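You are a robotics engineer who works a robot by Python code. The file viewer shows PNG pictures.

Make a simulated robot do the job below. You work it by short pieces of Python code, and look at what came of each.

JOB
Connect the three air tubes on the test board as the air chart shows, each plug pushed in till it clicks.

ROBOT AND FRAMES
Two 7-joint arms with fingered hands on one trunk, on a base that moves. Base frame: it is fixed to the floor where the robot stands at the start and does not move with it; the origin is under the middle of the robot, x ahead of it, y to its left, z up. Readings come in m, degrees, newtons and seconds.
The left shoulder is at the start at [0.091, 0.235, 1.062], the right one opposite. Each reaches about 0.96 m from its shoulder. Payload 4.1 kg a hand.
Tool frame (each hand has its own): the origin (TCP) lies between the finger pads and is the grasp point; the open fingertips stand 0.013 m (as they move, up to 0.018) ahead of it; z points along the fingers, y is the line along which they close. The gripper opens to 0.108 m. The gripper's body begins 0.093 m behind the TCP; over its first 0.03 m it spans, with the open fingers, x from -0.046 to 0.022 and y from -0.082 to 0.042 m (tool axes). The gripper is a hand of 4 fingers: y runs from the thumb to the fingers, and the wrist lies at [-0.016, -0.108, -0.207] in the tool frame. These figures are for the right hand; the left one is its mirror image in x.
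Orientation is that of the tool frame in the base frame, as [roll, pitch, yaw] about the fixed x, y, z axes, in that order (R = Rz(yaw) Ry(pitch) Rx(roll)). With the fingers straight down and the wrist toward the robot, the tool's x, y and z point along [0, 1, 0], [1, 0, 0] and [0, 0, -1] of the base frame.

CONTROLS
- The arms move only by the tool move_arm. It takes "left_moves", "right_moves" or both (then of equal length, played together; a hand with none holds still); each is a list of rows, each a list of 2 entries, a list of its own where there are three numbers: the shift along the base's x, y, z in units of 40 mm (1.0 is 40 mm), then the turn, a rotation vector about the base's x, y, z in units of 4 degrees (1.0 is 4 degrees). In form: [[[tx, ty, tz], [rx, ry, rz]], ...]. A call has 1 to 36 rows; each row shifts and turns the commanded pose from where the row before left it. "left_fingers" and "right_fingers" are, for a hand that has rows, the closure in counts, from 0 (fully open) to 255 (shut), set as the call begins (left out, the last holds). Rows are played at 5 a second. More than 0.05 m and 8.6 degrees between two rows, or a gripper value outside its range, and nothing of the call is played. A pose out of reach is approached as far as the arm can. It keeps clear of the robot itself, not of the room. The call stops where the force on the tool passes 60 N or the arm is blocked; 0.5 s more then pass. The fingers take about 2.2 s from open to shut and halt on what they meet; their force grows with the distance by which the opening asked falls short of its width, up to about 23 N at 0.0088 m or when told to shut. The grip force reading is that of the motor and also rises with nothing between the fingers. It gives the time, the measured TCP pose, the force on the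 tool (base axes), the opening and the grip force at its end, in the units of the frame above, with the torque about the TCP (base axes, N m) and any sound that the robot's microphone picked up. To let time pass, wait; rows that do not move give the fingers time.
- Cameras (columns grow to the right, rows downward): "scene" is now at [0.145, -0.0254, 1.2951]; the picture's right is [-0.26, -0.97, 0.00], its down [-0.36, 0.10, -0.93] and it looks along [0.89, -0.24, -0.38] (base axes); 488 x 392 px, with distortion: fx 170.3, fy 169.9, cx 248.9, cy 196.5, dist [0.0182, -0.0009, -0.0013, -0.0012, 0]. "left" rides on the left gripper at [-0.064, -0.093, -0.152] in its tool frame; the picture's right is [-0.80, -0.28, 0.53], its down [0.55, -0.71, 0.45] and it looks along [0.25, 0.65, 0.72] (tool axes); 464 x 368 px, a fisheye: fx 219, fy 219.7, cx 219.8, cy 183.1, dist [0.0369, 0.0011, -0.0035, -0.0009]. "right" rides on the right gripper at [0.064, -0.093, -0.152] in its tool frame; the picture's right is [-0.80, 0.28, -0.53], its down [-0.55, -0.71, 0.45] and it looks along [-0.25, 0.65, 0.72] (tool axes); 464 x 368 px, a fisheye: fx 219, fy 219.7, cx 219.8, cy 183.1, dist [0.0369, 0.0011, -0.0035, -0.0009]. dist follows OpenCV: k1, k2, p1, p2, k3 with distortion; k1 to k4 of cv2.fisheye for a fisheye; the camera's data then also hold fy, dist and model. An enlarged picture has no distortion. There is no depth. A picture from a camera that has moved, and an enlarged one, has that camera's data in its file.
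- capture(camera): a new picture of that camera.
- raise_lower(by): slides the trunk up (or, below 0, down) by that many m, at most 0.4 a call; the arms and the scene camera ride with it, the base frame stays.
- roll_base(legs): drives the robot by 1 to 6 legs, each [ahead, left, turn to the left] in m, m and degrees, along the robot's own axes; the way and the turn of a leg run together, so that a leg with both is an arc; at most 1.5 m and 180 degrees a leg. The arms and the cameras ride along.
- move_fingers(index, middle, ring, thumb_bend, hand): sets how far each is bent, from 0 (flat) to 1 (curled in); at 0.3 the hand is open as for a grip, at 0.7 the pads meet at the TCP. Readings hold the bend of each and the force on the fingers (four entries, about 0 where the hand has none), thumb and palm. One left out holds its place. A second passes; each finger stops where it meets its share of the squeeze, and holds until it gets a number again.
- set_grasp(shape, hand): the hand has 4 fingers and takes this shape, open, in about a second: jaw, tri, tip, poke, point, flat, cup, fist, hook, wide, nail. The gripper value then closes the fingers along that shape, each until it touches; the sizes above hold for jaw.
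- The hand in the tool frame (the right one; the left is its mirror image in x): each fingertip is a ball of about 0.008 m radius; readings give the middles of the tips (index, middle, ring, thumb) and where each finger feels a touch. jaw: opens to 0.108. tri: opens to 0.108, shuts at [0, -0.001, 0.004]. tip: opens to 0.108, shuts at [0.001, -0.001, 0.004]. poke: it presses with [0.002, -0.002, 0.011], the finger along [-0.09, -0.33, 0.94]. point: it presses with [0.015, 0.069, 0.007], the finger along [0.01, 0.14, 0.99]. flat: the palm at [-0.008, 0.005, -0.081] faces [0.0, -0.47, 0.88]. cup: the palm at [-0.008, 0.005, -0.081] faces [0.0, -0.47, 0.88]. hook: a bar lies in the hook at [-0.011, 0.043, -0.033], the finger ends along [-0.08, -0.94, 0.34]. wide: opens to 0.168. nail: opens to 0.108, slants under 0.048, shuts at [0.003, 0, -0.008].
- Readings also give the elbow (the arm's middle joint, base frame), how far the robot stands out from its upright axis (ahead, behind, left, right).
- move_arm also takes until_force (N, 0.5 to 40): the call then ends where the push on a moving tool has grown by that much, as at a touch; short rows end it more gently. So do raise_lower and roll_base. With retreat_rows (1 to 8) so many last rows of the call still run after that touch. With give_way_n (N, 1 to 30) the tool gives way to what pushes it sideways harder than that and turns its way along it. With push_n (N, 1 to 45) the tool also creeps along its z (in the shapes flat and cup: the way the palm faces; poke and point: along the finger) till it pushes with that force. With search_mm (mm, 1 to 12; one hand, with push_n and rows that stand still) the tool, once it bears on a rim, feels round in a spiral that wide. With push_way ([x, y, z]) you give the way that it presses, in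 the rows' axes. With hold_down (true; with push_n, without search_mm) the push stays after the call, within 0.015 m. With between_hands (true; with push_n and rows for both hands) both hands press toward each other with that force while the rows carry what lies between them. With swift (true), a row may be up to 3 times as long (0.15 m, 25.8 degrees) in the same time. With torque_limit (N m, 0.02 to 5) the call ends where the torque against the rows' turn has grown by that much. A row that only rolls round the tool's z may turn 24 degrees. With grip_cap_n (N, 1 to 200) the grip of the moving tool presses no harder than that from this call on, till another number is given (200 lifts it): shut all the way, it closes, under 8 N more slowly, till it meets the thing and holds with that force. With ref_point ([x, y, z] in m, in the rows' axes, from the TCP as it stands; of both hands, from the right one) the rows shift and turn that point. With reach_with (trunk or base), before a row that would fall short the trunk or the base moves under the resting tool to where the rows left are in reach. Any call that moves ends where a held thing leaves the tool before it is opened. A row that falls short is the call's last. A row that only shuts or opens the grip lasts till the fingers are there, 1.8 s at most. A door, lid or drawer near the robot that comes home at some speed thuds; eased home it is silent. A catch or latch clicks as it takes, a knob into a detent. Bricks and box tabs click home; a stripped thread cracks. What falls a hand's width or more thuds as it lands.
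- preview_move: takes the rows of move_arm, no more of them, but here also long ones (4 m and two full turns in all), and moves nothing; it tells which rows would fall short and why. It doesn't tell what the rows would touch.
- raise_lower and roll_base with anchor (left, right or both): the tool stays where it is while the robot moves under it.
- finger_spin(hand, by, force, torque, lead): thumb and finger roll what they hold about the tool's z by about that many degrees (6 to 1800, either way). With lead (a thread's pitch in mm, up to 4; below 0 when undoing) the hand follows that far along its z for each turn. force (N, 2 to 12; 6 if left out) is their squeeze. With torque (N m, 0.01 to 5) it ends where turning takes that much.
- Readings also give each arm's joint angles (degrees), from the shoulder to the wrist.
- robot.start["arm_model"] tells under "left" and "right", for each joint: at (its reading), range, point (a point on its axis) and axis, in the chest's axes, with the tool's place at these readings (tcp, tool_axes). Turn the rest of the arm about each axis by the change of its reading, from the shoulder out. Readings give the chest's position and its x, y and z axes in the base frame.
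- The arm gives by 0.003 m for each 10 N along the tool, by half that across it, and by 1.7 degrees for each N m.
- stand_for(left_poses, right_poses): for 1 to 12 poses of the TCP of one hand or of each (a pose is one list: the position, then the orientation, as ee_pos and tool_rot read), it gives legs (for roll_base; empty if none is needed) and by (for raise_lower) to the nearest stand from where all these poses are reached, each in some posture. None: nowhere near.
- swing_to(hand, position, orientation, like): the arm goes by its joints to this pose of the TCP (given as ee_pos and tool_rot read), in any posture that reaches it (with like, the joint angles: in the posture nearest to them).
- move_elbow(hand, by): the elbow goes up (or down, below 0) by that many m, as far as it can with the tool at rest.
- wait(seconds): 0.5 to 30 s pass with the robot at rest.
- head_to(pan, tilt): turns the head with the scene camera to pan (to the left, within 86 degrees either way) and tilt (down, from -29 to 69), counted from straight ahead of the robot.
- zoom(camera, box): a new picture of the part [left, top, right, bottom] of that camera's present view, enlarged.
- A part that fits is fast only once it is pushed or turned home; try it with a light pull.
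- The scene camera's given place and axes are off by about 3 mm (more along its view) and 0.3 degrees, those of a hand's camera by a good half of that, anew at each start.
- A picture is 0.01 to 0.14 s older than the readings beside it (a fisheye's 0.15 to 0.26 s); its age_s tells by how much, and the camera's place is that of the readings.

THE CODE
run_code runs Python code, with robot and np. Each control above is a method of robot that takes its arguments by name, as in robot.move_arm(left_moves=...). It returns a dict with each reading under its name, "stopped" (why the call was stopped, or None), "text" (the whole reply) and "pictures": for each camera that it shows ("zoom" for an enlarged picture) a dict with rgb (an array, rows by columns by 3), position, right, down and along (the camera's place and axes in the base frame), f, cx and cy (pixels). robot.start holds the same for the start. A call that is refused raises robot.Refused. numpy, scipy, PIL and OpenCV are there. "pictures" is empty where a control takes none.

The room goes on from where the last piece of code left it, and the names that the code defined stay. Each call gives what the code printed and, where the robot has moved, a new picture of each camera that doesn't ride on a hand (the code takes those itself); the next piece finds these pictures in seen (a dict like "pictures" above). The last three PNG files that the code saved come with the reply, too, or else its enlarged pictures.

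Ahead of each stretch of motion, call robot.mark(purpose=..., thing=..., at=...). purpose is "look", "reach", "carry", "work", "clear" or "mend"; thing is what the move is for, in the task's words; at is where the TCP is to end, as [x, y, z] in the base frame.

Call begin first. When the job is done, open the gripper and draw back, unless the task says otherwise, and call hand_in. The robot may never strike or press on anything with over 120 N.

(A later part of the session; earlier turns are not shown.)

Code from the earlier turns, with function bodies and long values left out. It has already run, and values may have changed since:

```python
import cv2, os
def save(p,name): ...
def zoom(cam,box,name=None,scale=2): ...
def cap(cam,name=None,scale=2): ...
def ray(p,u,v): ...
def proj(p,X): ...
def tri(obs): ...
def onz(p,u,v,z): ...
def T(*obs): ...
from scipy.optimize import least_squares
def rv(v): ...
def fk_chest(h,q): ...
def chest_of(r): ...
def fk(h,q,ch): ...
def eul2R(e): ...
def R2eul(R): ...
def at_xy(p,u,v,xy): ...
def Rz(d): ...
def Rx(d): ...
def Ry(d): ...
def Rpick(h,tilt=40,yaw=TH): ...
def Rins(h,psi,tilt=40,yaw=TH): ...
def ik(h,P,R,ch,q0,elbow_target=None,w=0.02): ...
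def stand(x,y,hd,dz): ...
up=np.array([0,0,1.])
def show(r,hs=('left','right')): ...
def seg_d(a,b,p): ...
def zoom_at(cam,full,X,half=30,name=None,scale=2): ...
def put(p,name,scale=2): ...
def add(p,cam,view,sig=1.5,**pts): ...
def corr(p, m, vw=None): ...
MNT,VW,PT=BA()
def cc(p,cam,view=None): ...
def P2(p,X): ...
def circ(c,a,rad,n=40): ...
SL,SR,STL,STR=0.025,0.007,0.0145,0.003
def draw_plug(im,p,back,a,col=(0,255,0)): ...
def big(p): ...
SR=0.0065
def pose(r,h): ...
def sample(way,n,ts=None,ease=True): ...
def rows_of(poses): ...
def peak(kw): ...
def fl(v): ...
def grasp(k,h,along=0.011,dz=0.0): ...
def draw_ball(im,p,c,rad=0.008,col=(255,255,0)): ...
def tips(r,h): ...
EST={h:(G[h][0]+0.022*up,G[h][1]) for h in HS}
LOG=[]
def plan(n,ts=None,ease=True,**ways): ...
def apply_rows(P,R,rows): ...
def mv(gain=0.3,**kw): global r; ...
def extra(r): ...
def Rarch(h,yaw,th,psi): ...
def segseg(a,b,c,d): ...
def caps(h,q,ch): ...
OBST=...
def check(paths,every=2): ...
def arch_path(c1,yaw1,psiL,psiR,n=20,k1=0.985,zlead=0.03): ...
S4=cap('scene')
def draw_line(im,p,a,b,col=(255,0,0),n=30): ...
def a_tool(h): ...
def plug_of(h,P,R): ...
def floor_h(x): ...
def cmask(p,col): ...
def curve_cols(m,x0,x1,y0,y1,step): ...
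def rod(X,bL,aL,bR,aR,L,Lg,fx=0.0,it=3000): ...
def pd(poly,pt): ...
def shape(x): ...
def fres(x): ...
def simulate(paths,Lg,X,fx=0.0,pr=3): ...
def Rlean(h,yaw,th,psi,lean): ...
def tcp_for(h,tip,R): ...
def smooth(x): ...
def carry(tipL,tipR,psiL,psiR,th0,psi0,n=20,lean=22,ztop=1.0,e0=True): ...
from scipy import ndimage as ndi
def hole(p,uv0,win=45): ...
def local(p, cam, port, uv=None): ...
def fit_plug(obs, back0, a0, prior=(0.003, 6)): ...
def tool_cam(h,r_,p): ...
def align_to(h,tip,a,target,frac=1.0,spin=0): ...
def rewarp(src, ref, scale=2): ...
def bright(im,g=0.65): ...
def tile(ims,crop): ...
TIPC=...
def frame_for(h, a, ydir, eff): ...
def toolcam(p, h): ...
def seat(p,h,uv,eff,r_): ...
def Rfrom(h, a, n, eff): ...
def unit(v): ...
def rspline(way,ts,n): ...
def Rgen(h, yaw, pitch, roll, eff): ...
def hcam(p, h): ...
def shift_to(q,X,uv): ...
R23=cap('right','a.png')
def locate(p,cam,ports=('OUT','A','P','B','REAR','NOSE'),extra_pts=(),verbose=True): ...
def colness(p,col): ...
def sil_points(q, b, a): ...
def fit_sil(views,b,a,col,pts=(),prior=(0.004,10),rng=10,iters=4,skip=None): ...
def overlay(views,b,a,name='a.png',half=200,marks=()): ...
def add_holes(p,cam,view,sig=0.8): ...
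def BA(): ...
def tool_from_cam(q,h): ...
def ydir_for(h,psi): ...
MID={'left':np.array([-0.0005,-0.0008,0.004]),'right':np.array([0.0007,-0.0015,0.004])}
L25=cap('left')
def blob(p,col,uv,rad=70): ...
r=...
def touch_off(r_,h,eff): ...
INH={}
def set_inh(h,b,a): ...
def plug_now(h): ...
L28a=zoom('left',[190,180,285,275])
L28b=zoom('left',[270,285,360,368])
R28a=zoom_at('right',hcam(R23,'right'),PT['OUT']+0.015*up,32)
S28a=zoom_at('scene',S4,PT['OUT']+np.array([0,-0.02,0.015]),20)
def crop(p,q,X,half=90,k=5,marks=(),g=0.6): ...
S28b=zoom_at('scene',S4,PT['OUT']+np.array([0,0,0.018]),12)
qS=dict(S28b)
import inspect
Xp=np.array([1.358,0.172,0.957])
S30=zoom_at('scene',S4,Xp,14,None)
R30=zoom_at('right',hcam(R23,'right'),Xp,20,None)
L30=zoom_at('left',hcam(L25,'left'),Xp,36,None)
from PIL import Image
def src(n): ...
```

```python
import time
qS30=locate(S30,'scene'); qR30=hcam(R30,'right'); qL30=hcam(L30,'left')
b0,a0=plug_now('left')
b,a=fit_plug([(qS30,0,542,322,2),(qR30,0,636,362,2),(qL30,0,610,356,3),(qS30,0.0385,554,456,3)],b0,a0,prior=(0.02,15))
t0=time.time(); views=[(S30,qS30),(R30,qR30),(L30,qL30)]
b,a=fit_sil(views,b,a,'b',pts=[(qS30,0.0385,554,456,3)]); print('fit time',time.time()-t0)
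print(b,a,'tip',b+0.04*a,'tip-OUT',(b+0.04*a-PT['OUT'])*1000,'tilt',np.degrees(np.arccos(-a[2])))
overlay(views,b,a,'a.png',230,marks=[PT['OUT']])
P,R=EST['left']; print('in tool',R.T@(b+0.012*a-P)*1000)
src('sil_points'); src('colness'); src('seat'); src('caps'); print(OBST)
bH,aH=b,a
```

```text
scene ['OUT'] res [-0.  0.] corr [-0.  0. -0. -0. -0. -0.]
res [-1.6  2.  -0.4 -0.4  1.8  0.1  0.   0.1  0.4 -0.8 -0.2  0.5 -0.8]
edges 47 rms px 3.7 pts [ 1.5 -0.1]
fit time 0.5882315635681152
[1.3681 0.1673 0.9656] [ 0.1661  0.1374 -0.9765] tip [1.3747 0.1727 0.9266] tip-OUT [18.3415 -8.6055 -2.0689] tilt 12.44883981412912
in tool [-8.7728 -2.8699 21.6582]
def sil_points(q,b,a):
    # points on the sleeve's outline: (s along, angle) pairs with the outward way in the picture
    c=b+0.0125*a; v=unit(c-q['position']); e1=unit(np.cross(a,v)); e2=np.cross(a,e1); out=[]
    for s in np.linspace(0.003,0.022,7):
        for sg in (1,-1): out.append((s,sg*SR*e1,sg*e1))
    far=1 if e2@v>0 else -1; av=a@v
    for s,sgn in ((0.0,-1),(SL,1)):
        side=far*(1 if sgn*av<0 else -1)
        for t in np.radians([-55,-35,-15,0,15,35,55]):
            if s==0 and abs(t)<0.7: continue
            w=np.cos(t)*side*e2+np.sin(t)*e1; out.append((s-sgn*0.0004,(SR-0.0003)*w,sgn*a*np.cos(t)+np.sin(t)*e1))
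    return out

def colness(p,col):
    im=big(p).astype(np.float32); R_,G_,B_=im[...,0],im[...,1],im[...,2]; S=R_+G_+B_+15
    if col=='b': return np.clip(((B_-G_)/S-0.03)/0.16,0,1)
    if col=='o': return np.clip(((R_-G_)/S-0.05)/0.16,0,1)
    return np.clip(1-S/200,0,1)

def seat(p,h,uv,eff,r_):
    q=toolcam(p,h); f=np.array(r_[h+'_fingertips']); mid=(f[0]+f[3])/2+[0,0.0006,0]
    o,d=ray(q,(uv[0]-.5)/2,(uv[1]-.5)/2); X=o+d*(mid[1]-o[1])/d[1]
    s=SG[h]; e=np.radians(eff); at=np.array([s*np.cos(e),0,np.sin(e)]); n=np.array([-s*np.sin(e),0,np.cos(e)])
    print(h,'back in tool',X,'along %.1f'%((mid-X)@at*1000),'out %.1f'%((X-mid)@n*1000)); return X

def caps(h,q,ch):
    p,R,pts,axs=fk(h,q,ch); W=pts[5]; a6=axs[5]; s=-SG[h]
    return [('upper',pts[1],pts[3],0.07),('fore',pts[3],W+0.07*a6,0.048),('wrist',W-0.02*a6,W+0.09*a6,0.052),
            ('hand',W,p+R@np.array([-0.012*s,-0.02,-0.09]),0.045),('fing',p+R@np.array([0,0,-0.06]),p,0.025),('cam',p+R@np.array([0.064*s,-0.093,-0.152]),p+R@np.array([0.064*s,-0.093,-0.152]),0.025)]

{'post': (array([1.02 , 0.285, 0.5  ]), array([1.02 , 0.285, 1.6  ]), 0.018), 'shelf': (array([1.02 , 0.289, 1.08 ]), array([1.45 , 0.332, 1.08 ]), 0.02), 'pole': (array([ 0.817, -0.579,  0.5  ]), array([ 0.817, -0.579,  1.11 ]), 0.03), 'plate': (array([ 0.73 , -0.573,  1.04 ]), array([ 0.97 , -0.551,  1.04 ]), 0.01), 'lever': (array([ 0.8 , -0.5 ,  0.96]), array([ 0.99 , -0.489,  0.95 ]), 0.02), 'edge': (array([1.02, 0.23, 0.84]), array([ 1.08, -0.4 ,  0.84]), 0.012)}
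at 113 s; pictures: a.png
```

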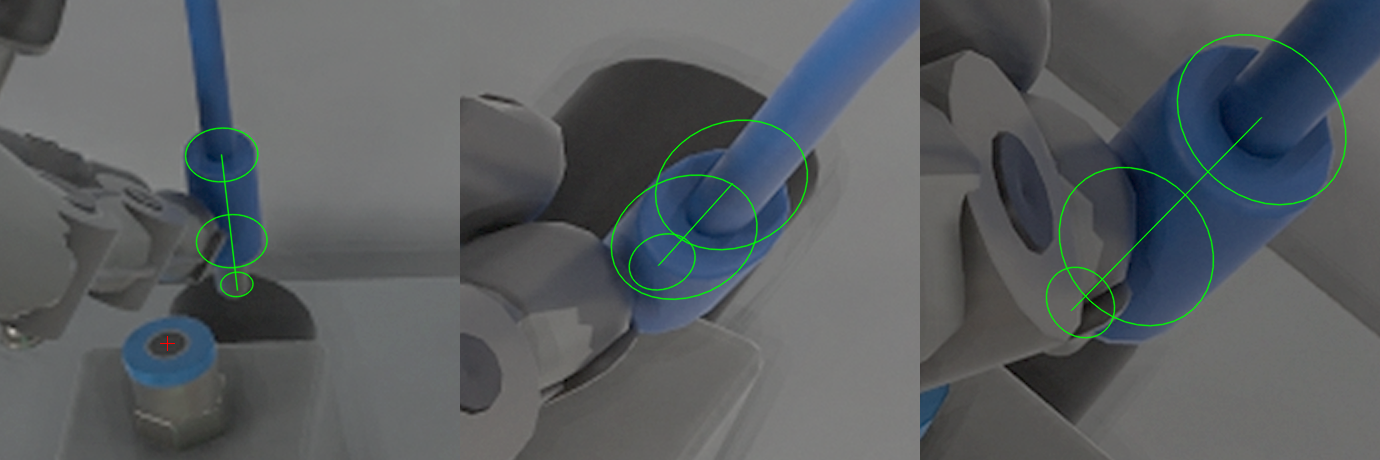

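```python
b,a=fit_plug([(qS30,0,542,322,2),(qR30,0,636,362,2),(qL30,0,610,356,3),(qS30,0.0385,554,456,3)],b0,a0,prior=(0.02,15))
print(b,a,'tip-OUT',(b+0.04*a-PT['OUT'])*1000,'tilt',np.degrees(np.arccos(-a[2])))
overlay(views,b,a,'a.png',230,marks=[PT['OUT']])
print(SR,SL); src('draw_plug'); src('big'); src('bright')
Cs=[colness(p,'b') for p,q in views]
Image.fromarray((np.hstack([c[150:650,380:800] for c in Cs])*255).astype(np.uint8)).save('b.png')
for q in (qS30,qR30,qL30): print(P2(q,b))
```

```text
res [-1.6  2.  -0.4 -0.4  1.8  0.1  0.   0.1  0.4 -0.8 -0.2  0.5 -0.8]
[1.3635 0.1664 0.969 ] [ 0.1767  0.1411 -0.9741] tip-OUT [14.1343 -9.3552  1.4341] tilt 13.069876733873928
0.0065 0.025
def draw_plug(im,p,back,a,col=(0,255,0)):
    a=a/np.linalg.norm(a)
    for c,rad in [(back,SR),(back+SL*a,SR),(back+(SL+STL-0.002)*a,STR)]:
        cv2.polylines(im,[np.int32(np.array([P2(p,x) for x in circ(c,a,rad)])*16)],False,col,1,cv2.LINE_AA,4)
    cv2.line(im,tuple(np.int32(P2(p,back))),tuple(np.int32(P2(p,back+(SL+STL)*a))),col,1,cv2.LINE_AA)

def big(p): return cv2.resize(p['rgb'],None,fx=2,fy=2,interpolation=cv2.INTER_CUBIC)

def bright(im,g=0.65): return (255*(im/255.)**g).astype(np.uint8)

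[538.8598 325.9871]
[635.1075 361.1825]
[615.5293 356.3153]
at 113 s; pictures: a.png, b.png
```

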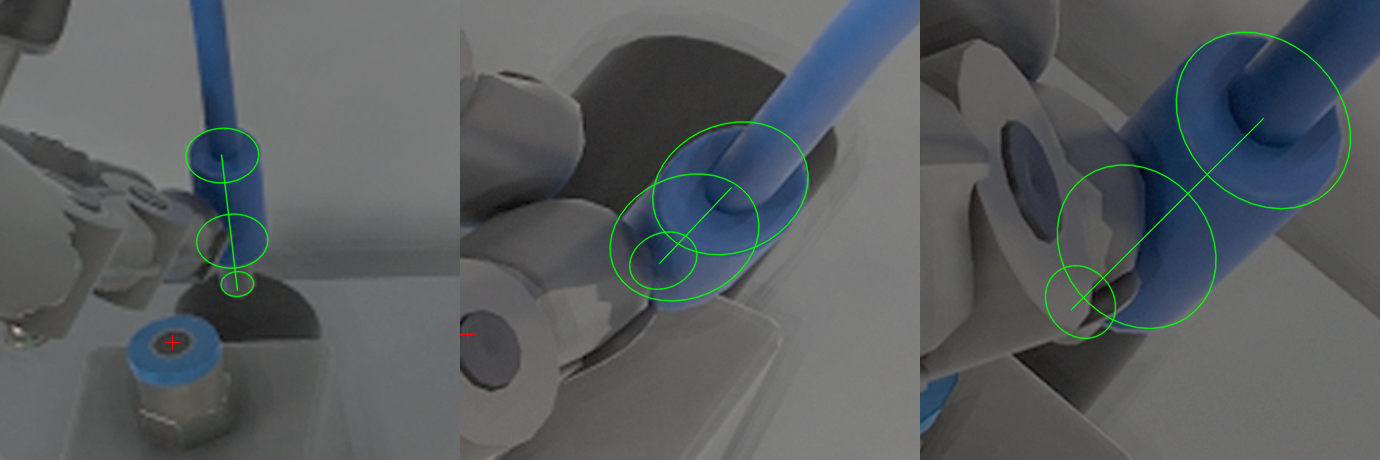

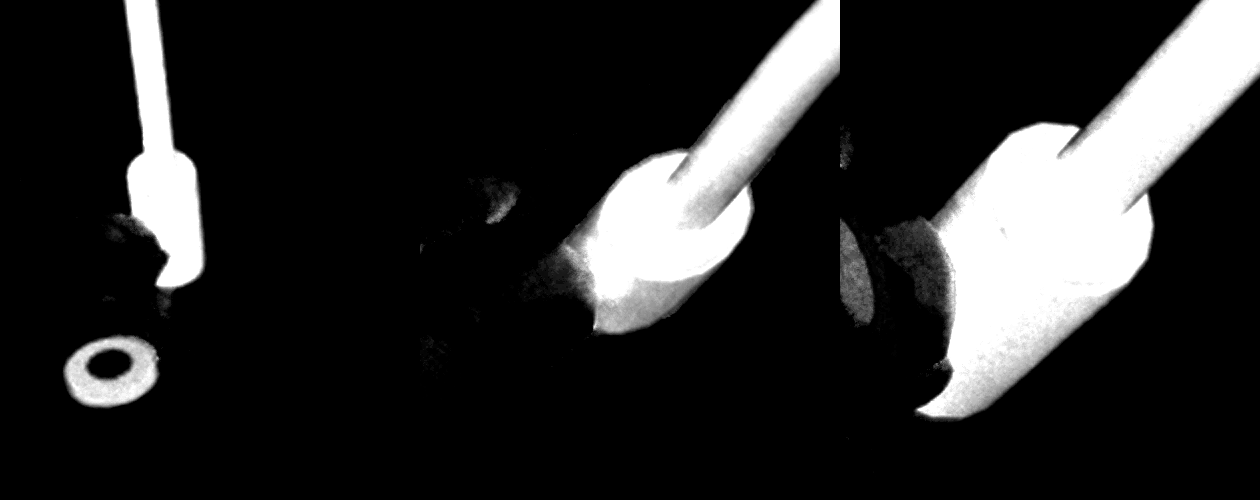

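```python
DIRS=np.array([[np.cos(t),np.sin(t)] for t in np.linspace(0,2*np.pi,180,endpoint=False)])
def projs(q,X):
    d=X-q['position']; z=d@q['along']
    return np.c_[q['f']*(d@q['right'])/z+q['cx'],q['f']*(d@q['down'])/z+q['cy']]*2+.5
TH=np.linspace(0,2*np.pi,36,endpoint=False)
def hullpts(b,a):
    e1=unit(np.cross(a,[0.3,0.8,0.1])); e2=np.cross(a,e1); c=np.outer(np.cos(TH),e1)+np.outer(np.sin(TH),e2)
    ch=0.0006
    return np.vstack([b+s*a+rad*c for s,rad in ((0,SR2-ch),(ch,SR2),(SL2-ch,SR2),(SL2,SR2-ch))])
SR2,SL2=0.0064,0.025
def edges(p,q,b,a,col,margin=0.012):
    C=cv2.GaussianBlur(colness(p,col),(0,0),1.5); m=(C>0.45).astype(np.uint8)
    cs,_=cv2.findContours(m,cv2.RETR_LIST,cv2.CHAIN_APPROX_NONE)
    pts=np.vstack([c[:,0] for c in cs if len(c)>40]).astype(float)
    C2=cv2.GaussianBlur(m.astype(np.float32),(0,0),3); gx=cv2.Sobel(C2,cv2.CV_32F,1,0); gy=cv2.Sobel(C2,cv2.CV_32F,0,1)
    ij=pts.astype(int); n=-np.c_[gx[ij[:,1],ij[:,0]],gy[ij[:,1],ij[:,0]]]; n/=np.linalg.norm(n,axis=1)[:,None]+1e-9
    pts=pts+0.5*n; pxm=2*q['f']/np.linalg.norm(b-q['position'])
    h=(projs(q,hullpts(b,a))@DIRS.T).max(0); d=(pts@DIRS.T-h).max(1); k=np.nonzero(d<margin*pxm)[0]
    k=k[::max(1,len(k)//110)]; return pts[k],n[k],pxm
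def fit2(views,b,a,col,pts=(),prior=(0.004,10),cam_sd=(0.0003,0.001,0.001),scales=(3,1.5,0.7,0.35),free=False):
    E=[edges(p,q,b,a,col) for p,q in views]; b0,a0=b.copy(),a.copy(); nv=len(views)
    e1=unit(np.cross(a0,[0.3,0.8,0.1])); e2=np.cross(a0,e1); x=np.zeros(5+2*nv)
    def up_(x): return b0+x[:3]*1e-3,unit(a0+(x[3]*e1+x[4]*e2)*0.03)
    def dist(x):
        bb,aa=up_(x); H=hullpts(bb,aa); out=[]
        for k,((p,q),(pp,n,pxm)) in enumerate(zip(views,E)):
            h=((projs(q,H)+x[5+2*k:7+2*k]*1e-3*pxm)@DIRS.T).max(0); D=pp@DIRS.T-h; i=D.argmax(1)
            out.append((D[np.arange(len(i)),i]/pxm*1000,(DIRS[i]*n).sum(1)))
        return out
    for sc in scales:
        for it in range(2):
            W=[np.clip((c-0.8)/0.15,0,1)/(1+(d/np.where(d>0,sc*1.3,sc))**2)**2 for d,c in dist(x)]
            def f(x):
                bb,aa=up_(x)
                return np.r_[np.concatenate([np.sqrt(w)*d/0.5 for (d,c),w in zip(dist(x),W)]),
                   np.ravel([(P2(views[k][1],bb+s*aa)+x[5+2*k:7+2*k]*1e-3*E[k][2]-[u,v])/sg for k,s,u,v,sg in pts]),
                   x[:3]*1e-3/prior[0],x[3:5]*0.03/np.radians(prior[1]),x[5:]*1e-3/np.repeat(cam_sd[:nv],2)]
            f0=f(x); J=np.array([(f(x+0.05*e)-f0)/0.05 for e in np.eye(len(x))]).T
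            x=x-np.linalg.lstsq(J,f0,rcond=None)[0]
    D=dist(x); print('fit2 inliers',[int((w>0.4).sum()) for w in W],'rms mm',[round(float(np.sqrt((w*d**2).sum()/max(w.sum(),1e-6))),2) for (d,c),w in zip(D,W)],'cam offs',x[5:].round(1))
    fit2.cov=np.linalg.inv(J.T@J); return up_(x)
t0=time.time(); b,a=fit2(views,b,a,'b'); print(time.time()-t0)
print(b,a,'tip-OUT',(b+0.04*a-PT['OUT'])*1000,'tilt',np.degrees(np.arccos(-a[2])),np.sqrt(np.diag(fit2.cov))[:5])
overlay(views,b,a,'a.png',230,marks=[PT['OUT']])
for e in LOG[-4:]: print(e['t'],e['left_ee_pos'],e['left_tool_rot'],e['right_ee_pos'],e['right_tool_rot'])
Pg,Rg=pose(LOG[-2],'left'); print('plug at grasp',Pg+Rg@INH['left'][0],Rg@INH['left'][1], INH['left'])
```

```text
fit2 inliers [50, 52, 48] rms mm [0.15, 0.13, 0.1] cam offs [ 0.1 -0.1 -0.3  0.3 -0.7 -0.2]
0.35150647163391113
[1.3638 0.166  0.9692] [ 0.1303  0.149  -0.9802] tip-OUT [12.5975 -9.3554  1.3638] tilt 11.413520204533139 [0.921  0.4237 0.8577 0.3268 0.184 ]
98.3 [1.2928, 0.1148, 0.9753] [167.8, 45.5, 140.2] [1.3, 0.0002, 1.2047] [165.2, -0.2, 94.0]
102.3 [1.2897, 0.1205, 0.9736] [167.8, 45.5, 140.2] [1.3001, 0.0005, 1.2047] [165.2, -0.2, 94.0]
104.1 [1.2887, 0.1196, 0.9748] [167.8, 45.5, 140.2] [1.3001, 0.0002, 1.2047] [165.2, -0.2, 94.0]
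106.6 [1.3518, 0.183, 0.9601] [180.0, 52.2, 149.5] [1.3441, 0.0597, 1.1899] [165.0, -0.2, 94.1]
plug at grasp [1.2929 0.116  0.9875] [-0.0131  0.1734 -0.9848] (array([-0.013 ,  0.001 , -0.0049]), array([ 0.7872, -0.0056,  0.6167]))
at 113 s; pictures: a.png
```

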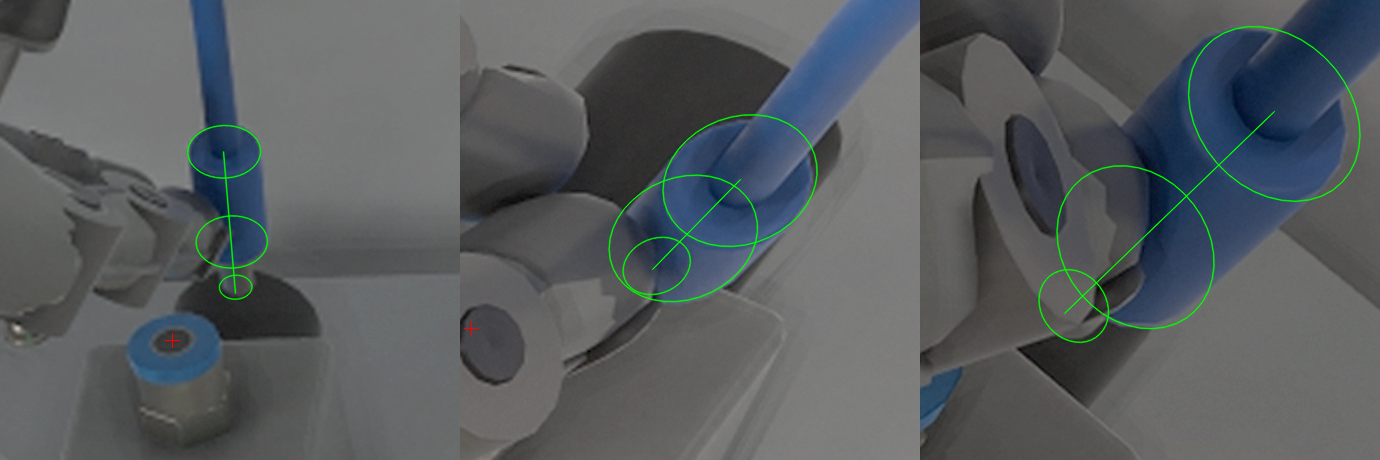

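```python
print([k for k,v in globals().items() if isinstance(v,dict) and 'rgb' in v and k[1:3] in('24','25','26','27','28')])
def seat_of(h,b,a,PR=None,mid=None):
    P,R=PR if PR else EST[h]; mid=MID[h] if mid is None else mid
    bt,at=R.T@(b-P),R.T@a; s=(mid-bt)@at; X=bt+s*at-mid; n=unit(np.cross(at,[0,1,0])); n*=np.sign(n[2])
    return dict(along=round(s*1000,1),out=round(X@n*1000,1),y=round(X[1]*1000,1),eff=round(np.degrees(np.arctan2(at[2],abs(at[0]))),1),roll=round(np.degrees(np.arcsin(at[1])),1))
for nm,V in (('a',[(S28a,locate(S28a,'scene')),(R28a,hcam(R28a,'right')),(L28a,hcam(L28a,'left'))]),('b',[(S28b,locate(S28b,'scene')),(R28a,hcam(R28a,'right')),(L28b,hcam(L28b,'left'))])):
    b,a=fit2(V,*plug_now('left'),'b')
    print(b,a,'tip-OUT',(b+0.04*a-PT['OUT'])*1000,seat_of('left',b,a))
    overlay(V,b,a,nm+'.png',200,marks=[PT['OUT']])
print(seat_of('left',*plug_now('left')))
```

```text
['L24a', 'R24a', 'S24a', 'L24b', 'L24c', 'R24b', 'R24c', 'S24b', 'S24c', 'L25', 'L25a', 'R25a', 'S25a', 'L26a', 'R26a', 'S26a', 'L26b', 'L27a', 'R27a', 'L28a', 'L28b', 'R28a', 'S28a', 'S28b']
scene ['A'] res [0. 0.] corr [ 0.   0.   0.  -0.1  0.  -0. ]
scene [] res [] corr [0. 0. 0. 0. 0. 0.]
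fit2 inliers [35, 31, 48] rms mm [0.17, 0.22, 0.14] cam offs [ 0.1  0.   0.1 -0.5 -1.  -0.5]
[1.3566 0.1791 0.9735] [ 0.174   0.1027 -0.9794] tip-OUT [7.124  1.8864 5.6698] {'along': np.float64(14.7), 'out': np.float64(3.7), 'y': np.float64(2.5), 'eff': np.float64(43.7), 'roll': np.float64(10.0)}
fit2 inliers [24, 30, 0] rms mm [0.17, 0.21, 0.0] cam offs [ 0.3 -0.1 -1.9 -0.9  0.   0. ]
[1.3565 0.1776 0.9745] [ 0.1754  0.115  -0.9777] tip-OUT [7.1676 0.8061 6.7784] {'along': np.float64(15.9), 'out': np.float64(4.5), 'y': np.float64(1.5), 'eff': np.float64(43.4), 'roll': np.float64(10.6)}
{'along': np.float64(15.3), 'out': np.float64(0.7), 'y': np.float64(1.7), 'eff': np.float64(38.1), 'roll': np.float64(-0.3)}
at 113 s; pictures: a.png, b.png
```

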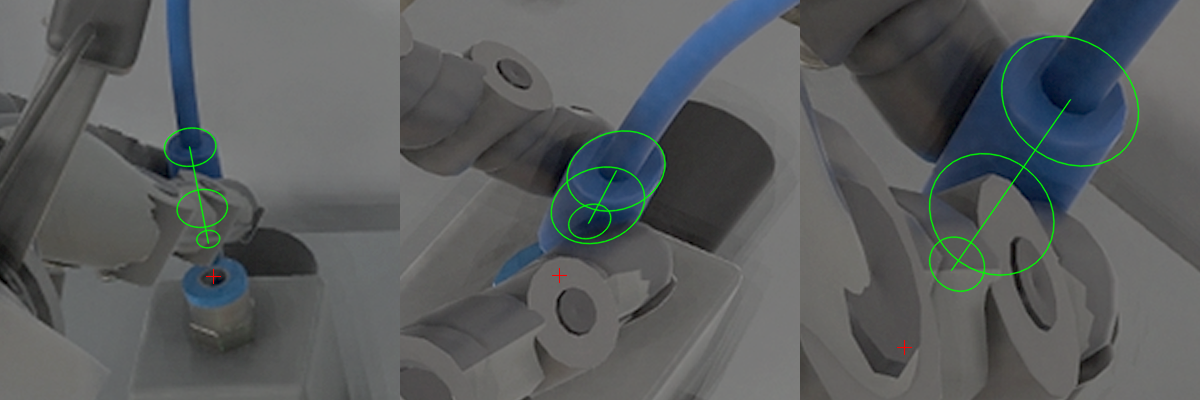

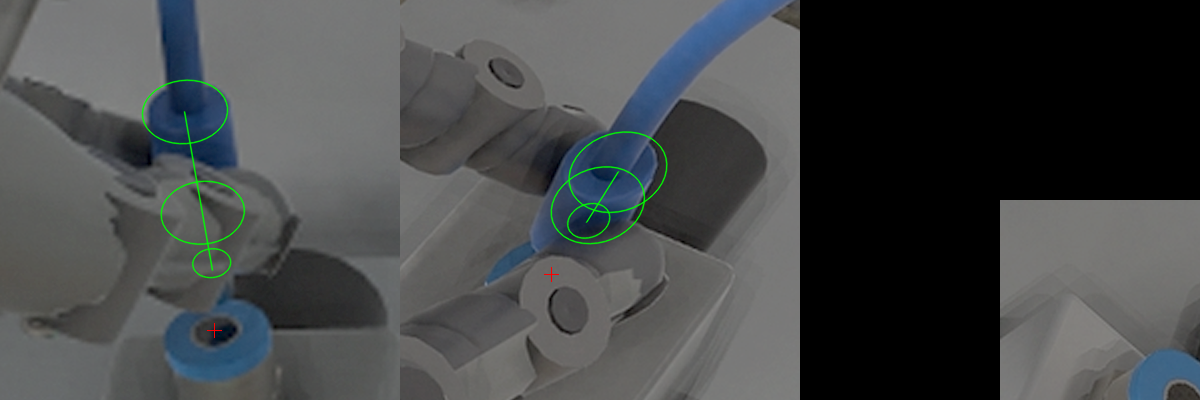

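```python
S31=zoom('scene',[170,60,330,220],'a.png')
R31=cap('right','b.png'); L31=cap('left','c.png')
print(S31['f'],S31['cx'],S31['cy'])
```

```text
421.0 240.9 333.3
at 113 s; pictures: a.png, b.png, c.png
```

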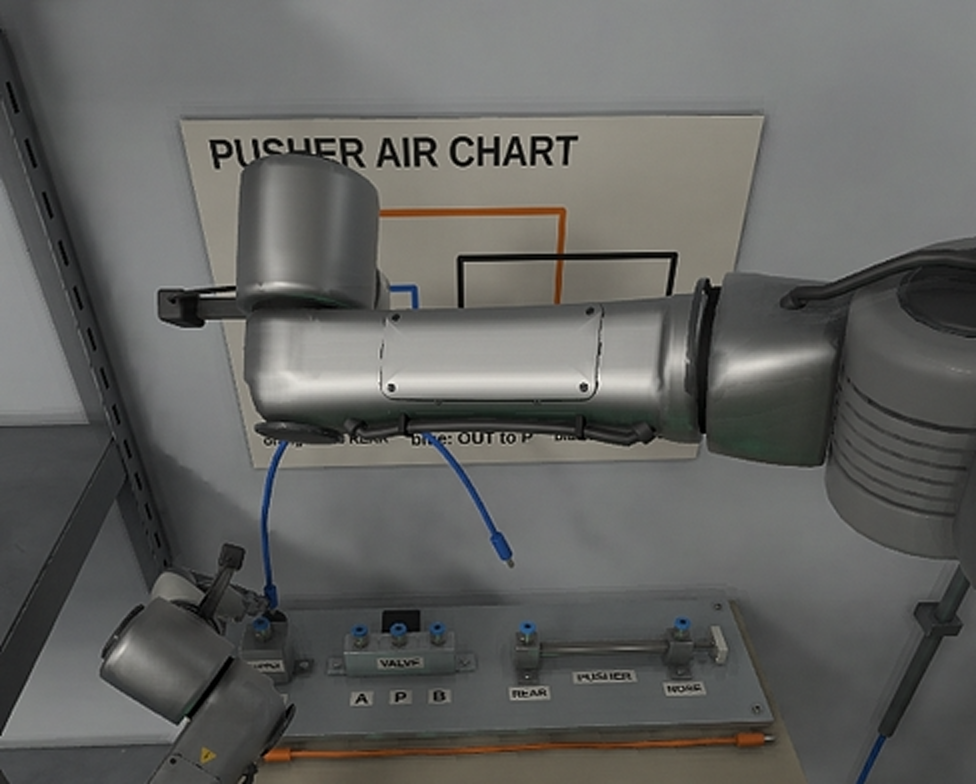

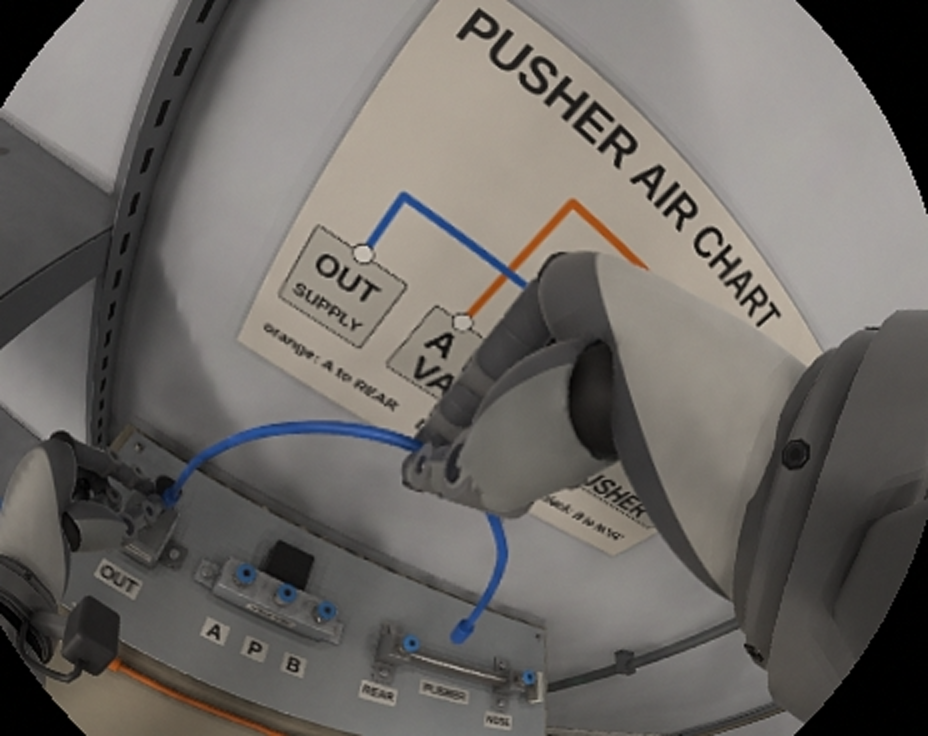

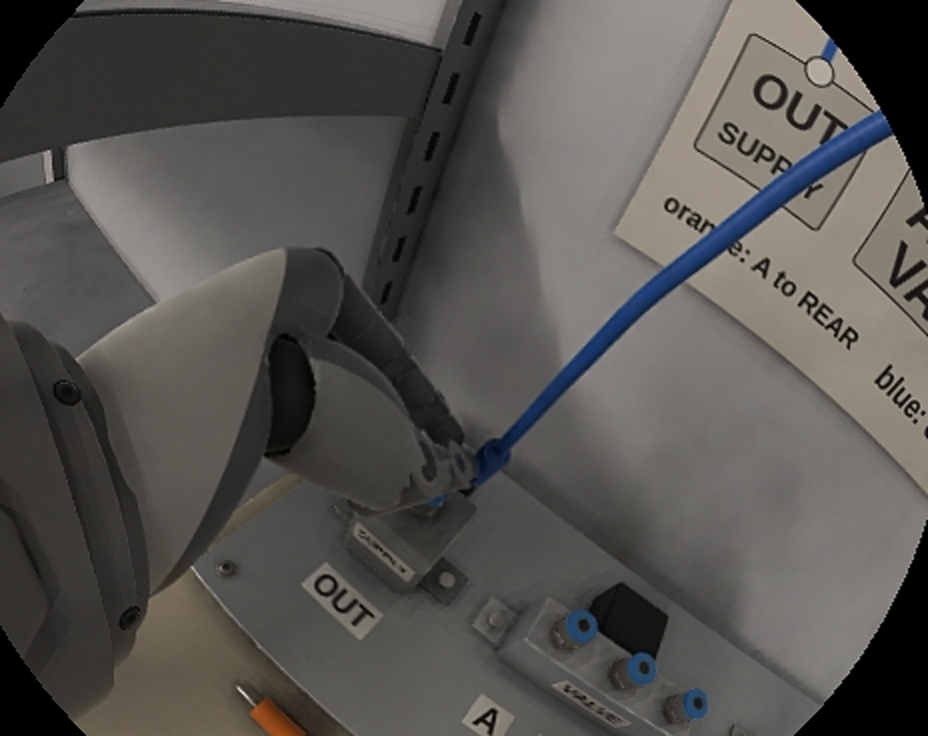

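```python
aF=unit(np.array([-0.013,0.173,-0.985]))
Pr,Rr=EST['right']; Pr1=np.array([1.364,0.0584,1.196])
bF=Pr1+np.array([-0.007,0.116,-0.219])
Rl=frame_for('left',aF,ydir_for('left',54),38)
MIDL=np.array([-0.0007,0.0005,0.004])
Pl=bF+0.007*aF-Rl@MIDL
print(Pl,EST['left'][0])
kw=plan(7,left=[(Pl,Rl)],right=[(Pr1,Rr)])
robot.mark(purpose='mend',thing='blue tube plug for OUT',at=Pl.tolist())
mv(**kw,left_fingers=178); extra(r)
rw=robot.wait(seconds=1.5)
def look3(X,hs=(14,20,36)):
    S=zoom_at('scene',S4,X,hs[0]); R_=zoom_at('right',hcam(R23,'right'),X,hs[1]); L_=zoom_at('left',hcam(L25,'left'),X,hs[2])
    return [(S,locate(S,'scene')),(R_,hcam(R_,'right')),(L_,hcam(L_,'left'))]
t0=time.time(); V=look3(bF+0.022*aF); print('look time',time.time()-t0, rw['t'])
b,a=fit2(V,bF,aF,'b',prior=(0.01,10),scales=(5,3,1.5,0.7,0.35))
print(b,a,'tip-OUT',(b+0.04*a-PT['OUT'])*1000,seat_of('left',b,a,mid=MIDL))
overlay(V,b,a,'a.png',230,marks=[PT['OUT']])
```

```text
[1.3536 0.1766 0.9723] [1.3522 0.1828 0.9603]
left meas-cmd mm [-0.7  0.3 -0.4] deg [-0.02 -0.16 -0.01]
right meas-cmd mm [-0.8  0.3 -0.1] deg [0.14 0.01 0.07]
["left joints allow a turn about the tool's z of: [360.0, -150.0]", "right joints allow a turn about the tool's z of: [40.0, -80.0]"]
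scene [] res [] corr [0. 0. 0. 0. 0. 0.]
look time 4.0969696044921875 116.2
fit2 inliers [28, 29, 50] rms mm [0.09, 0.17, 0.15] cam offs [ 0.2  0.1 -1.5  0.6  1.6 -2.3]
[1.3544 0.172  0.9773] [-0.025   0.1869 -0.9821] tip-OUT [-2.988  -1.8827  9.3672] {'along': np.float64(7.8), 'out': np.float64(-1.0), 'y': np.float64(-3.2), 'eff': np.float64(37.0), 'roll': np.float64(0.3)}
at 116 s; pictures: scene, a.png
```

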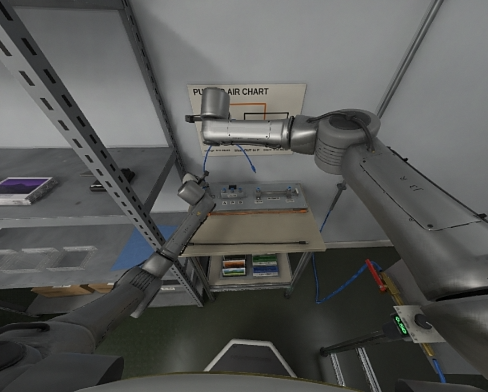

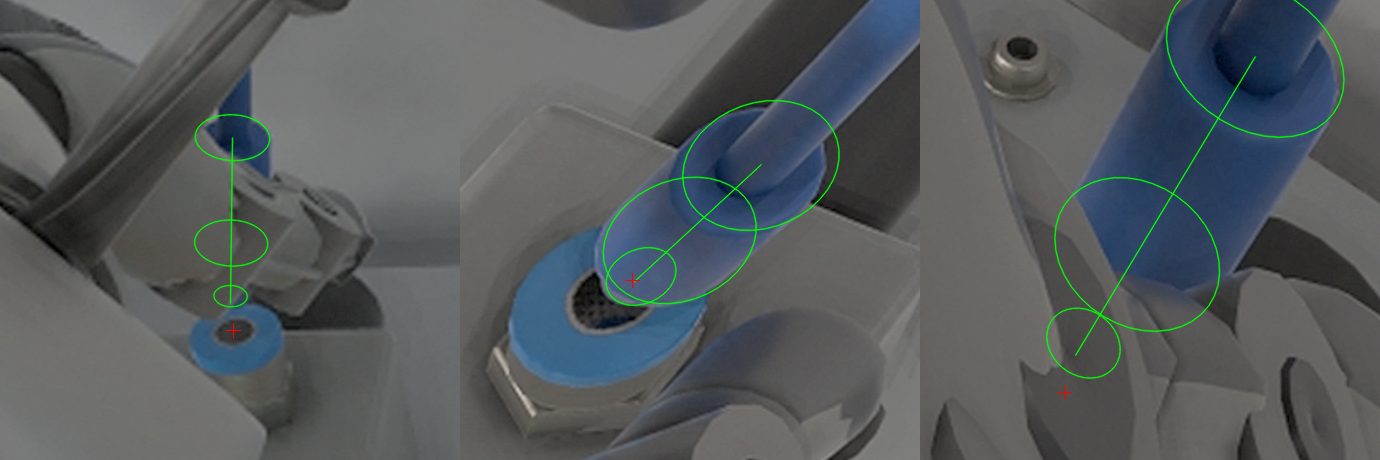

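```python
for (p,q),nm in zip(V,'SRL'):
    im=big(p).astype(float)
    for lab,X in (('collar',PT['OUT']+np.array([-0.0045,0.003,0])),('sleeve',b+0.004*a+np.array([-0.002,-0.006,0]))):
        u,v=np.int32(P2(q,X)); 
        if nm=='R' and lab=='collar': u-=27; v+=19
        c=im[v-3:v+4,u-3:u+4].mean((0,1)); print(nm,lab,c.round(0),'hue',((c[1]-c[0])/max(c[2]-c[0],1)).round(2))
p,q=V[1]; im=bright(big(p)); 
for rad in (0.0034,0.0038,0.0082):
    cv2.polylines(im,[np.int32((projs(q,np.array(circ(PT['OUT'],up,rad)))+[-27,19])*16)],True,(0,255,0),1,cv2.LINE_AA,4)
Image.fromarray(im).save('b.png')
p,q=V[0]; im=bright(big(p)); 
for rad in (0.0034,0.0038,0.0082):
    cv2.polylines(im,[np.int32((projs(q,np.array(circ(PT['OUT'],up,rad))))*16)],True,(0,255,0),1,cv2.LINE_AA,4)
u,v=np.int32(P2(q,PT['OUT'])); Image.fromarray(im[v-150:v+100,u-125:u+125]).resize((750,750),Image.LANCZOS).save('a.png')
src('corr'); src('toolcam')
```

```text
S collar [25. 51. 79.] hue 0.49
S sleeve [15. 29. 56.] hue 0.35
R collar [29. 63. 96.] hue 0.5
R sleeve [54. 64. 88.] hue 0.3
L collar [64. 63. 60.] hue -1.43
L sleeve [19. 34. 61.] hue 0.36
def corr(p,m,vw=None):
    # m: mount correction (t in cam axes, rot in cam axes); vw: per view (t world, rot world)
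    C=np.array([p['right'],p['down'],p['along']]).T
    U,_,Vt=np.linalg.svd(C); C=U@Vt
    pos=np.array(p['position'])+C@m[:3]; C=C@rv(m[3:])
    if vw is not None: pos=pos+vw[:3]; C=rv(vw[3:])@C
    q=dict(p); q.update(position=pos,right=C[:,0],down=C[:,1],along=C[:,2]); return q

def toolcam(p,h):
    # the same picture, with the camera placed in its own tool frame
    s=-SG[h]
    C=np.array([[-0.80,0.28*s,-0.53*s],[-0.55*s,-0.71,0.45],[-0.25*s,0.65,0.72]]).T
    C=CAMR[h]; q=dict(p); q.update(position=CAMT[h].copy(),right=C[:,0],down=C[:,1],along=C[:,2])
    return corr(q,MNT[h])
at 116 s; pictures: b.png, a.png
```

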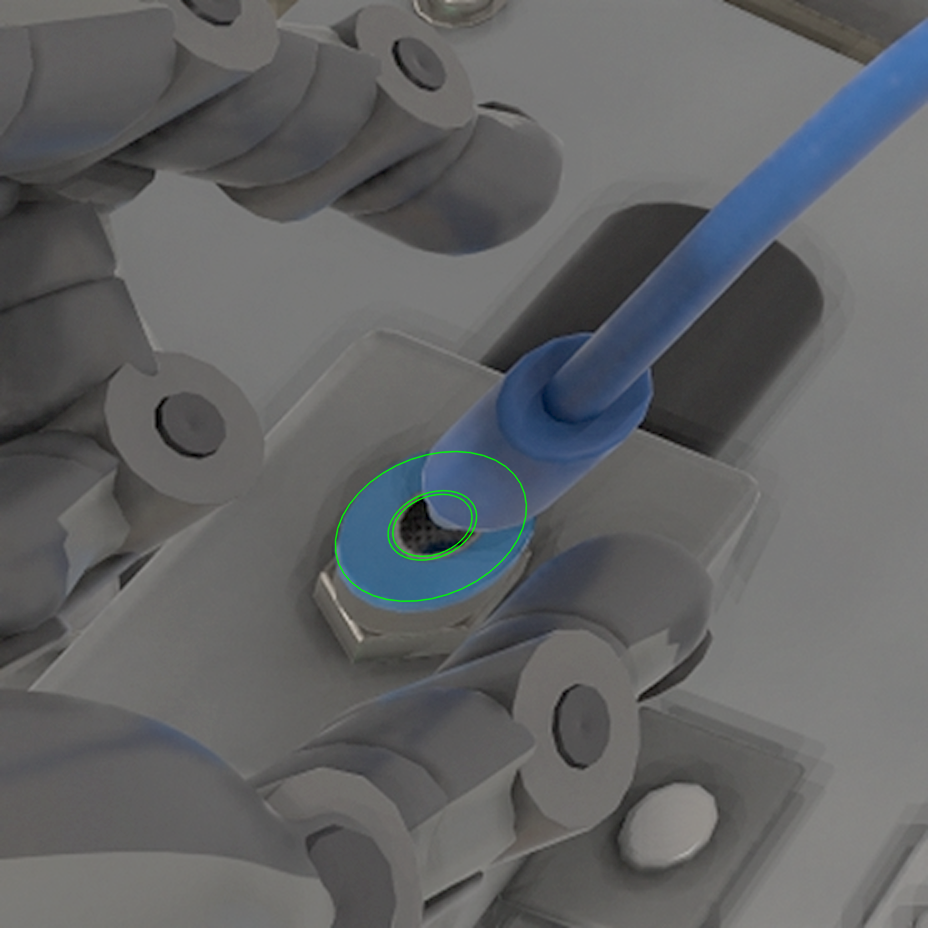

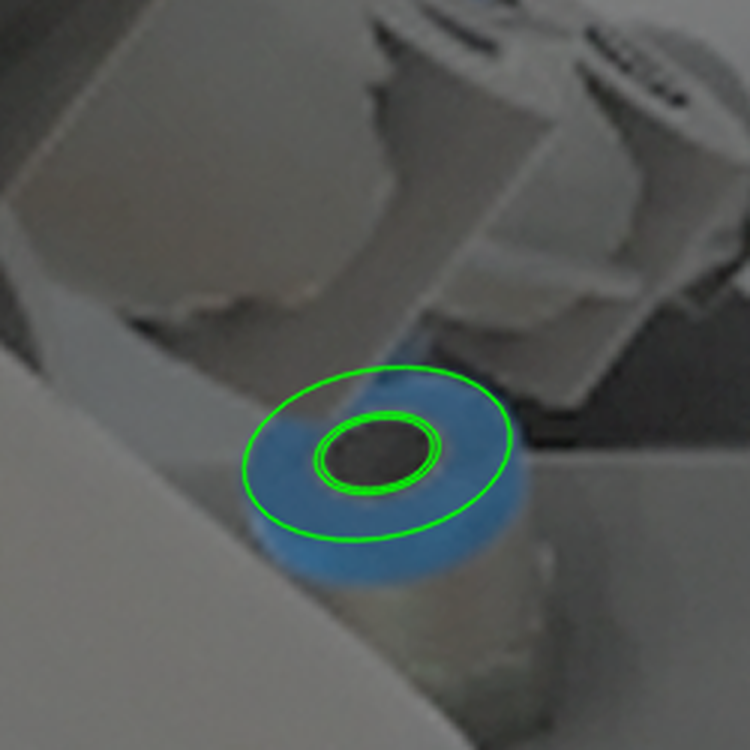

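```python
def hue_of(p):
    im=cv2.GaussianBlur(big(p).astype(np.float32),(0,0),1.5); R_,G_,B_=im[...,0],im[...,1],im[...,2]
    return (G_-R_)/np.maximum(B_-R_,1),(B_-R_)/(R_+G_+B_+15)
def colness(p,col):
    im=big(p).astype(np.float32); R_,G_,B_=im[...,0],im[...,1],im[...,2]; S=R_+G_+B_+15
    if col=='b':
        hu,sat=hue_of(p); k=ndi.binary_opening((hu>0.43)&(sat>0.14),iterations=2)
        return np.clip(((B_-G_)/S-0.02)/0.12,0,1)*~ndi.binary_dilation(k,iterations=2)
    if col=='c':
        hu,sat=hue_of(p); return np.clip((sat-0.06)/0.24,0,1)*(hu>0.42)
    if col=='o': return np.clip(((R_-G_)/S-0.05)/0.16,0,1)
    return np.clip(1-S/200,0,1)
def shift_cam(q,X,duv):
    # turn the camera so that X moves by duv (2x pixels)
    def f(x): return np.r_[P2(corr(q,np.r_[0,0,0,x]),X)-P2(q,X)-duv,1e3*x@np.array([q['right'],q['down'],q['along']])@unit(X-q['position'])]
    return corr(q,np.r_[0,0,0,least_squares(f,np.zeros(3),x_scale=1e-3).x])
def tie(p,q,port,verbose=True,start=(0,0)):
    X=PT[port]; pxm=2*q['f']/np.linalg.norm(X-q['position'])
    C=cv2.GaussianBlur(colness(p,'c').astype(np.float32),(0,0),1.2); m=(C>0.5).astype(np.uint8)
    cs=[c[:,0] for c in cv2.findContours(m,cv2.RETR_LIST,cv2.CHAIN_APPROX_NONE)[0] if len(c)>30]
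    if not cs: return q,0
    pts=np.vstack(cs).astype(float); pts=pts[np.linalg.norm(pts-P2(q,X),axis=1)<0.016*pxm]
    if len(pts)<40: return q,0
    C2=cv2.GaussianBlur(m.astype(np.float32),(0,0),2.5); ij=pts.astype(int)
    n=-np.c_[cv2.Sobel(C2,cv2.CV_32F,1,0)[ij[:,1],ij[:,0]],cv2.Sobel(C2,cv2.CV_32F,0,1)[ij[:,1],ij[:,0]]]; n/=np.linalg.norm(n,axis=1)[:,None]+1e-9; pts+=0.5*n
    c=np.c_[np.cos(TH),np.sin(TH),0*TH]
    hi=(projs(q,X+RI*c)@DIRS.T).max(0); ho=(projs(q,np.vstack([X+RO*c-0.0004*up,X+RO*c-HC*up]))@DIRS.T).max(0)
    def dd(x):
        out=[]
        for h,sg in ((hi,-1),(ho,1)):
            D=(pts-x)@DIRS.T-h; i=D.argmax(1); out.append((D[np.arange(len(i)),i]/pxm*1000,DIRS[i],(DIRS[i]*n).sum(1)*sg))
        return out
    best=None
    for dx in np.arange(-4,4.1,1):
        for dy in np.arange(-4,4.1,1):
            x=np.array([dx,dy])*1e-3*pxm+start; s=sum(((c_>0.85)/(1+(d/0.6)**2)).sum() for d,_,c_ in dd(x))
            if best is None or s>best[0]: best=(s,x)
    x=best[1]
    for sc in (0.6,0.4,0.25,0.25):
        o=dd(x); d=np.concatenate([k[0] for k in o]); N=np.vstack([k[1] for k in o]); w=(np.concatenate([k[2] for k in o])>0.85)/(1+(d/sc)**2)**2
        x=x+np.linalg.solve((N.T*w)@N+1e-3*np.eye(2),(N.T*w)@d)*pxm/1000
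    if verbose: print('tie',port,'shift mm',(x/pxm*1000).round(2),'inl',[int(((k[2]>0.85)&(abs(k[0])<0.3)).sum()) for k in o],'mean d',[round(float(np.median(k[0][(k[2]>0.85)&(abs(k[0])<0.8)])),2) if ((k[2]>0.85)&(abs(k[0])<0.8)).any() else None for k in o])
    return shift_cam(q,X,x),int((w>0.4).sum())
RI,RO,HC=0.0038,0.0084,0.0035
t0=time.time()
V2=[(V[0][0],tie(*V[0],'OUT')[0]),(V[1][0],tie(*V[1],'OUT')[0]),V[2]]; print(time.time()-t0)
b,a=fit2(V2,b,a,'b',prior=(0.01,10),cam_sd=(0.0002,0.0002,0.0015),scales=(2,1.2,0.7,0.35))
print(b,a,'tip-OUT',(b+0.04*a-PT['OUT'])*1000,seat_of('left',b,a,mid=MIDL),np.sqrt(np.diag(fit2.cov))[:5])
overlay(V2,b,a,'a.png',230,marks=[PT['OUT']])
```

```text
tie OUT shift mm [ 0.18 -0.06] inl [25, 177] mean d [0.4, 0.05]
tie OUT shift mm [-3.84  2.84] inl [80, 124] mean d [0.26, 0.16]
0.2716960906982422
fit2 inliers [34, 47, 56] rms mm [0.1, 0.19, 0.09] cam offs [-0.2  0.   0.1  0.1 -0.6  0.3]
[1.3568 0.1725 0.9753] [-0.0347  0.1854 -0.9821] tip-OUT [-1.0023 -1.4333  7.4087] {'along': np.float64(5.8), 'out': np.float64(1.0), 'y': np.float64(-1.9), 'eff': np.float64(36.5), 'roll': np.float64(-0.0)} [0.3374 0.1799 0.4864 0.298  0.2138]
at 116 s; pictures: a.png
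```

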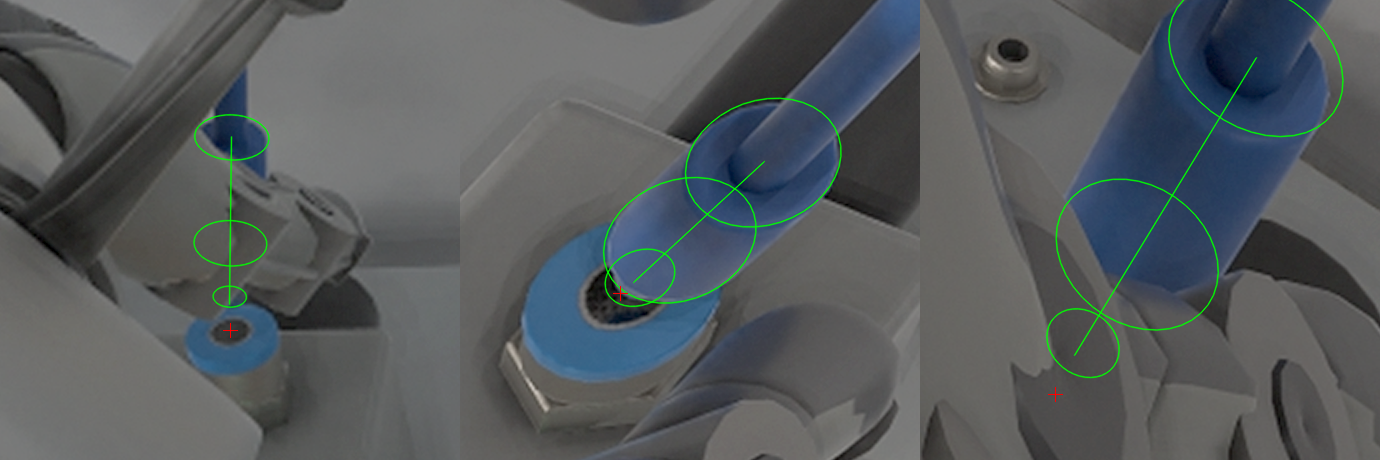

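```python
bL,aL=fit2(V2,b,a,'b',prior=(0.01,10),cam_sd=(0.001,0.001,0.0001),scales=(1.2,0.7,0.35)); print(seat_of('left',bL,aL,mid=MIDL))
D=PT['OUT']+np.array([0,0.0003,-0.005])-(b+0.04*a); print(D*1000)
Pr,Rr=EST['right']
Rl=frame_for('left',aL,ydir_for('left',54),38)
nout=Rl@np.array([-np.sin(np.radians(38)),0,np.cos(np.radians(38))])
Pl=bL+D+0.008*aL+0.0005*nout-Rl@MIDL
D1=np.array([D[0],D[1]-0.0005,-0.005])
kw=plan(9,ts=[0,0.5,1],left=[((EST['left'][0]+Pl)/2,Rl),(Pl,Rl)],right=[(Pr+D1,Rr),(Pr+D,Rr)])
robot.mark(purpose='carry',thing='blue tube plug into OUT',at=(Pr+D).tolist())
mv(**kw,left_fingers=195); extra(r)
V=look3(b+D+0.022*a)
V2=[(V[0][0],tie(*V[0],'OUT')[0]),(V[1][0],tie(*V[1],'OUT',start=np.array([-27,19]))[0]),V[2]]
b,a=fit2(V2,b+D,a,'b',prior=(0.01,10),cam_sd=(0.0002,0.0002,0.0015),scales=(3,2,1.2,0.7,0.35))
print(b,a,'tip-OUT',(b+0.04*a-PT['OUT'])*1000,seat_of('left',b,a,mid=MIDL))
overlay(V2,b,a,'a.png',230,marks=[PT['OUT']])
```

```text
fit2 inliers [34, 51, 55] rms mm [0.09, 0.18, 0.1] cam offs [ 0.1 -0.6  1.1 -0.1 -0.   0. ]
{'along': np.float64(5.0), 'out': np.float64(0.8), 'y': np.float64(-1.6), 'eff': np.float64(36.4), 'roll': np.float64(0.0)}
[  1.0023   1.7333 -12.4087]
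left meas-cmd mm [ 1.6  0.  -0.9] deg [-0.   -0.15 -0.02]
right meas-cmd mm [-0.5  0.2 -0.8] deg [-0.1  -0.01 -0.15]
["left joints allow a turn about the tool's z of: [360.0, -150.0]", "right joints allow a turn about the tool's z of: [40.0, -80.0]"]
scene [] res [] corr [0. 0. 0. 0. 0. 0.]
tie OUT shift mm [-0.09 -0.07] inl [0, 49] mean d [None, -0.0]
tie OUT shift mm [-3.24  0.89] inl [0, 180] mean d [0.62, -0.02]
fit2 inliers [37, 48, 48] rms mm [0.06, 0.16, 0.17] cam offs [ 0.1 -0.  -0.  -0.  -2.2 -1.2]
[1.3576 0.1758 0.9646] [-0.0495  0.1351 -0.9896] tip-OUT [-0.7551 -0.1313 -3.6133] {'along': np.float64(10.5), 'out': np.float64(-1.7), 'y': np.float64(0.5), 'eff': np.float64(38.9), 'roll': np.float64(-3.0)}
at 119 s; pictures: scene, a.png
```

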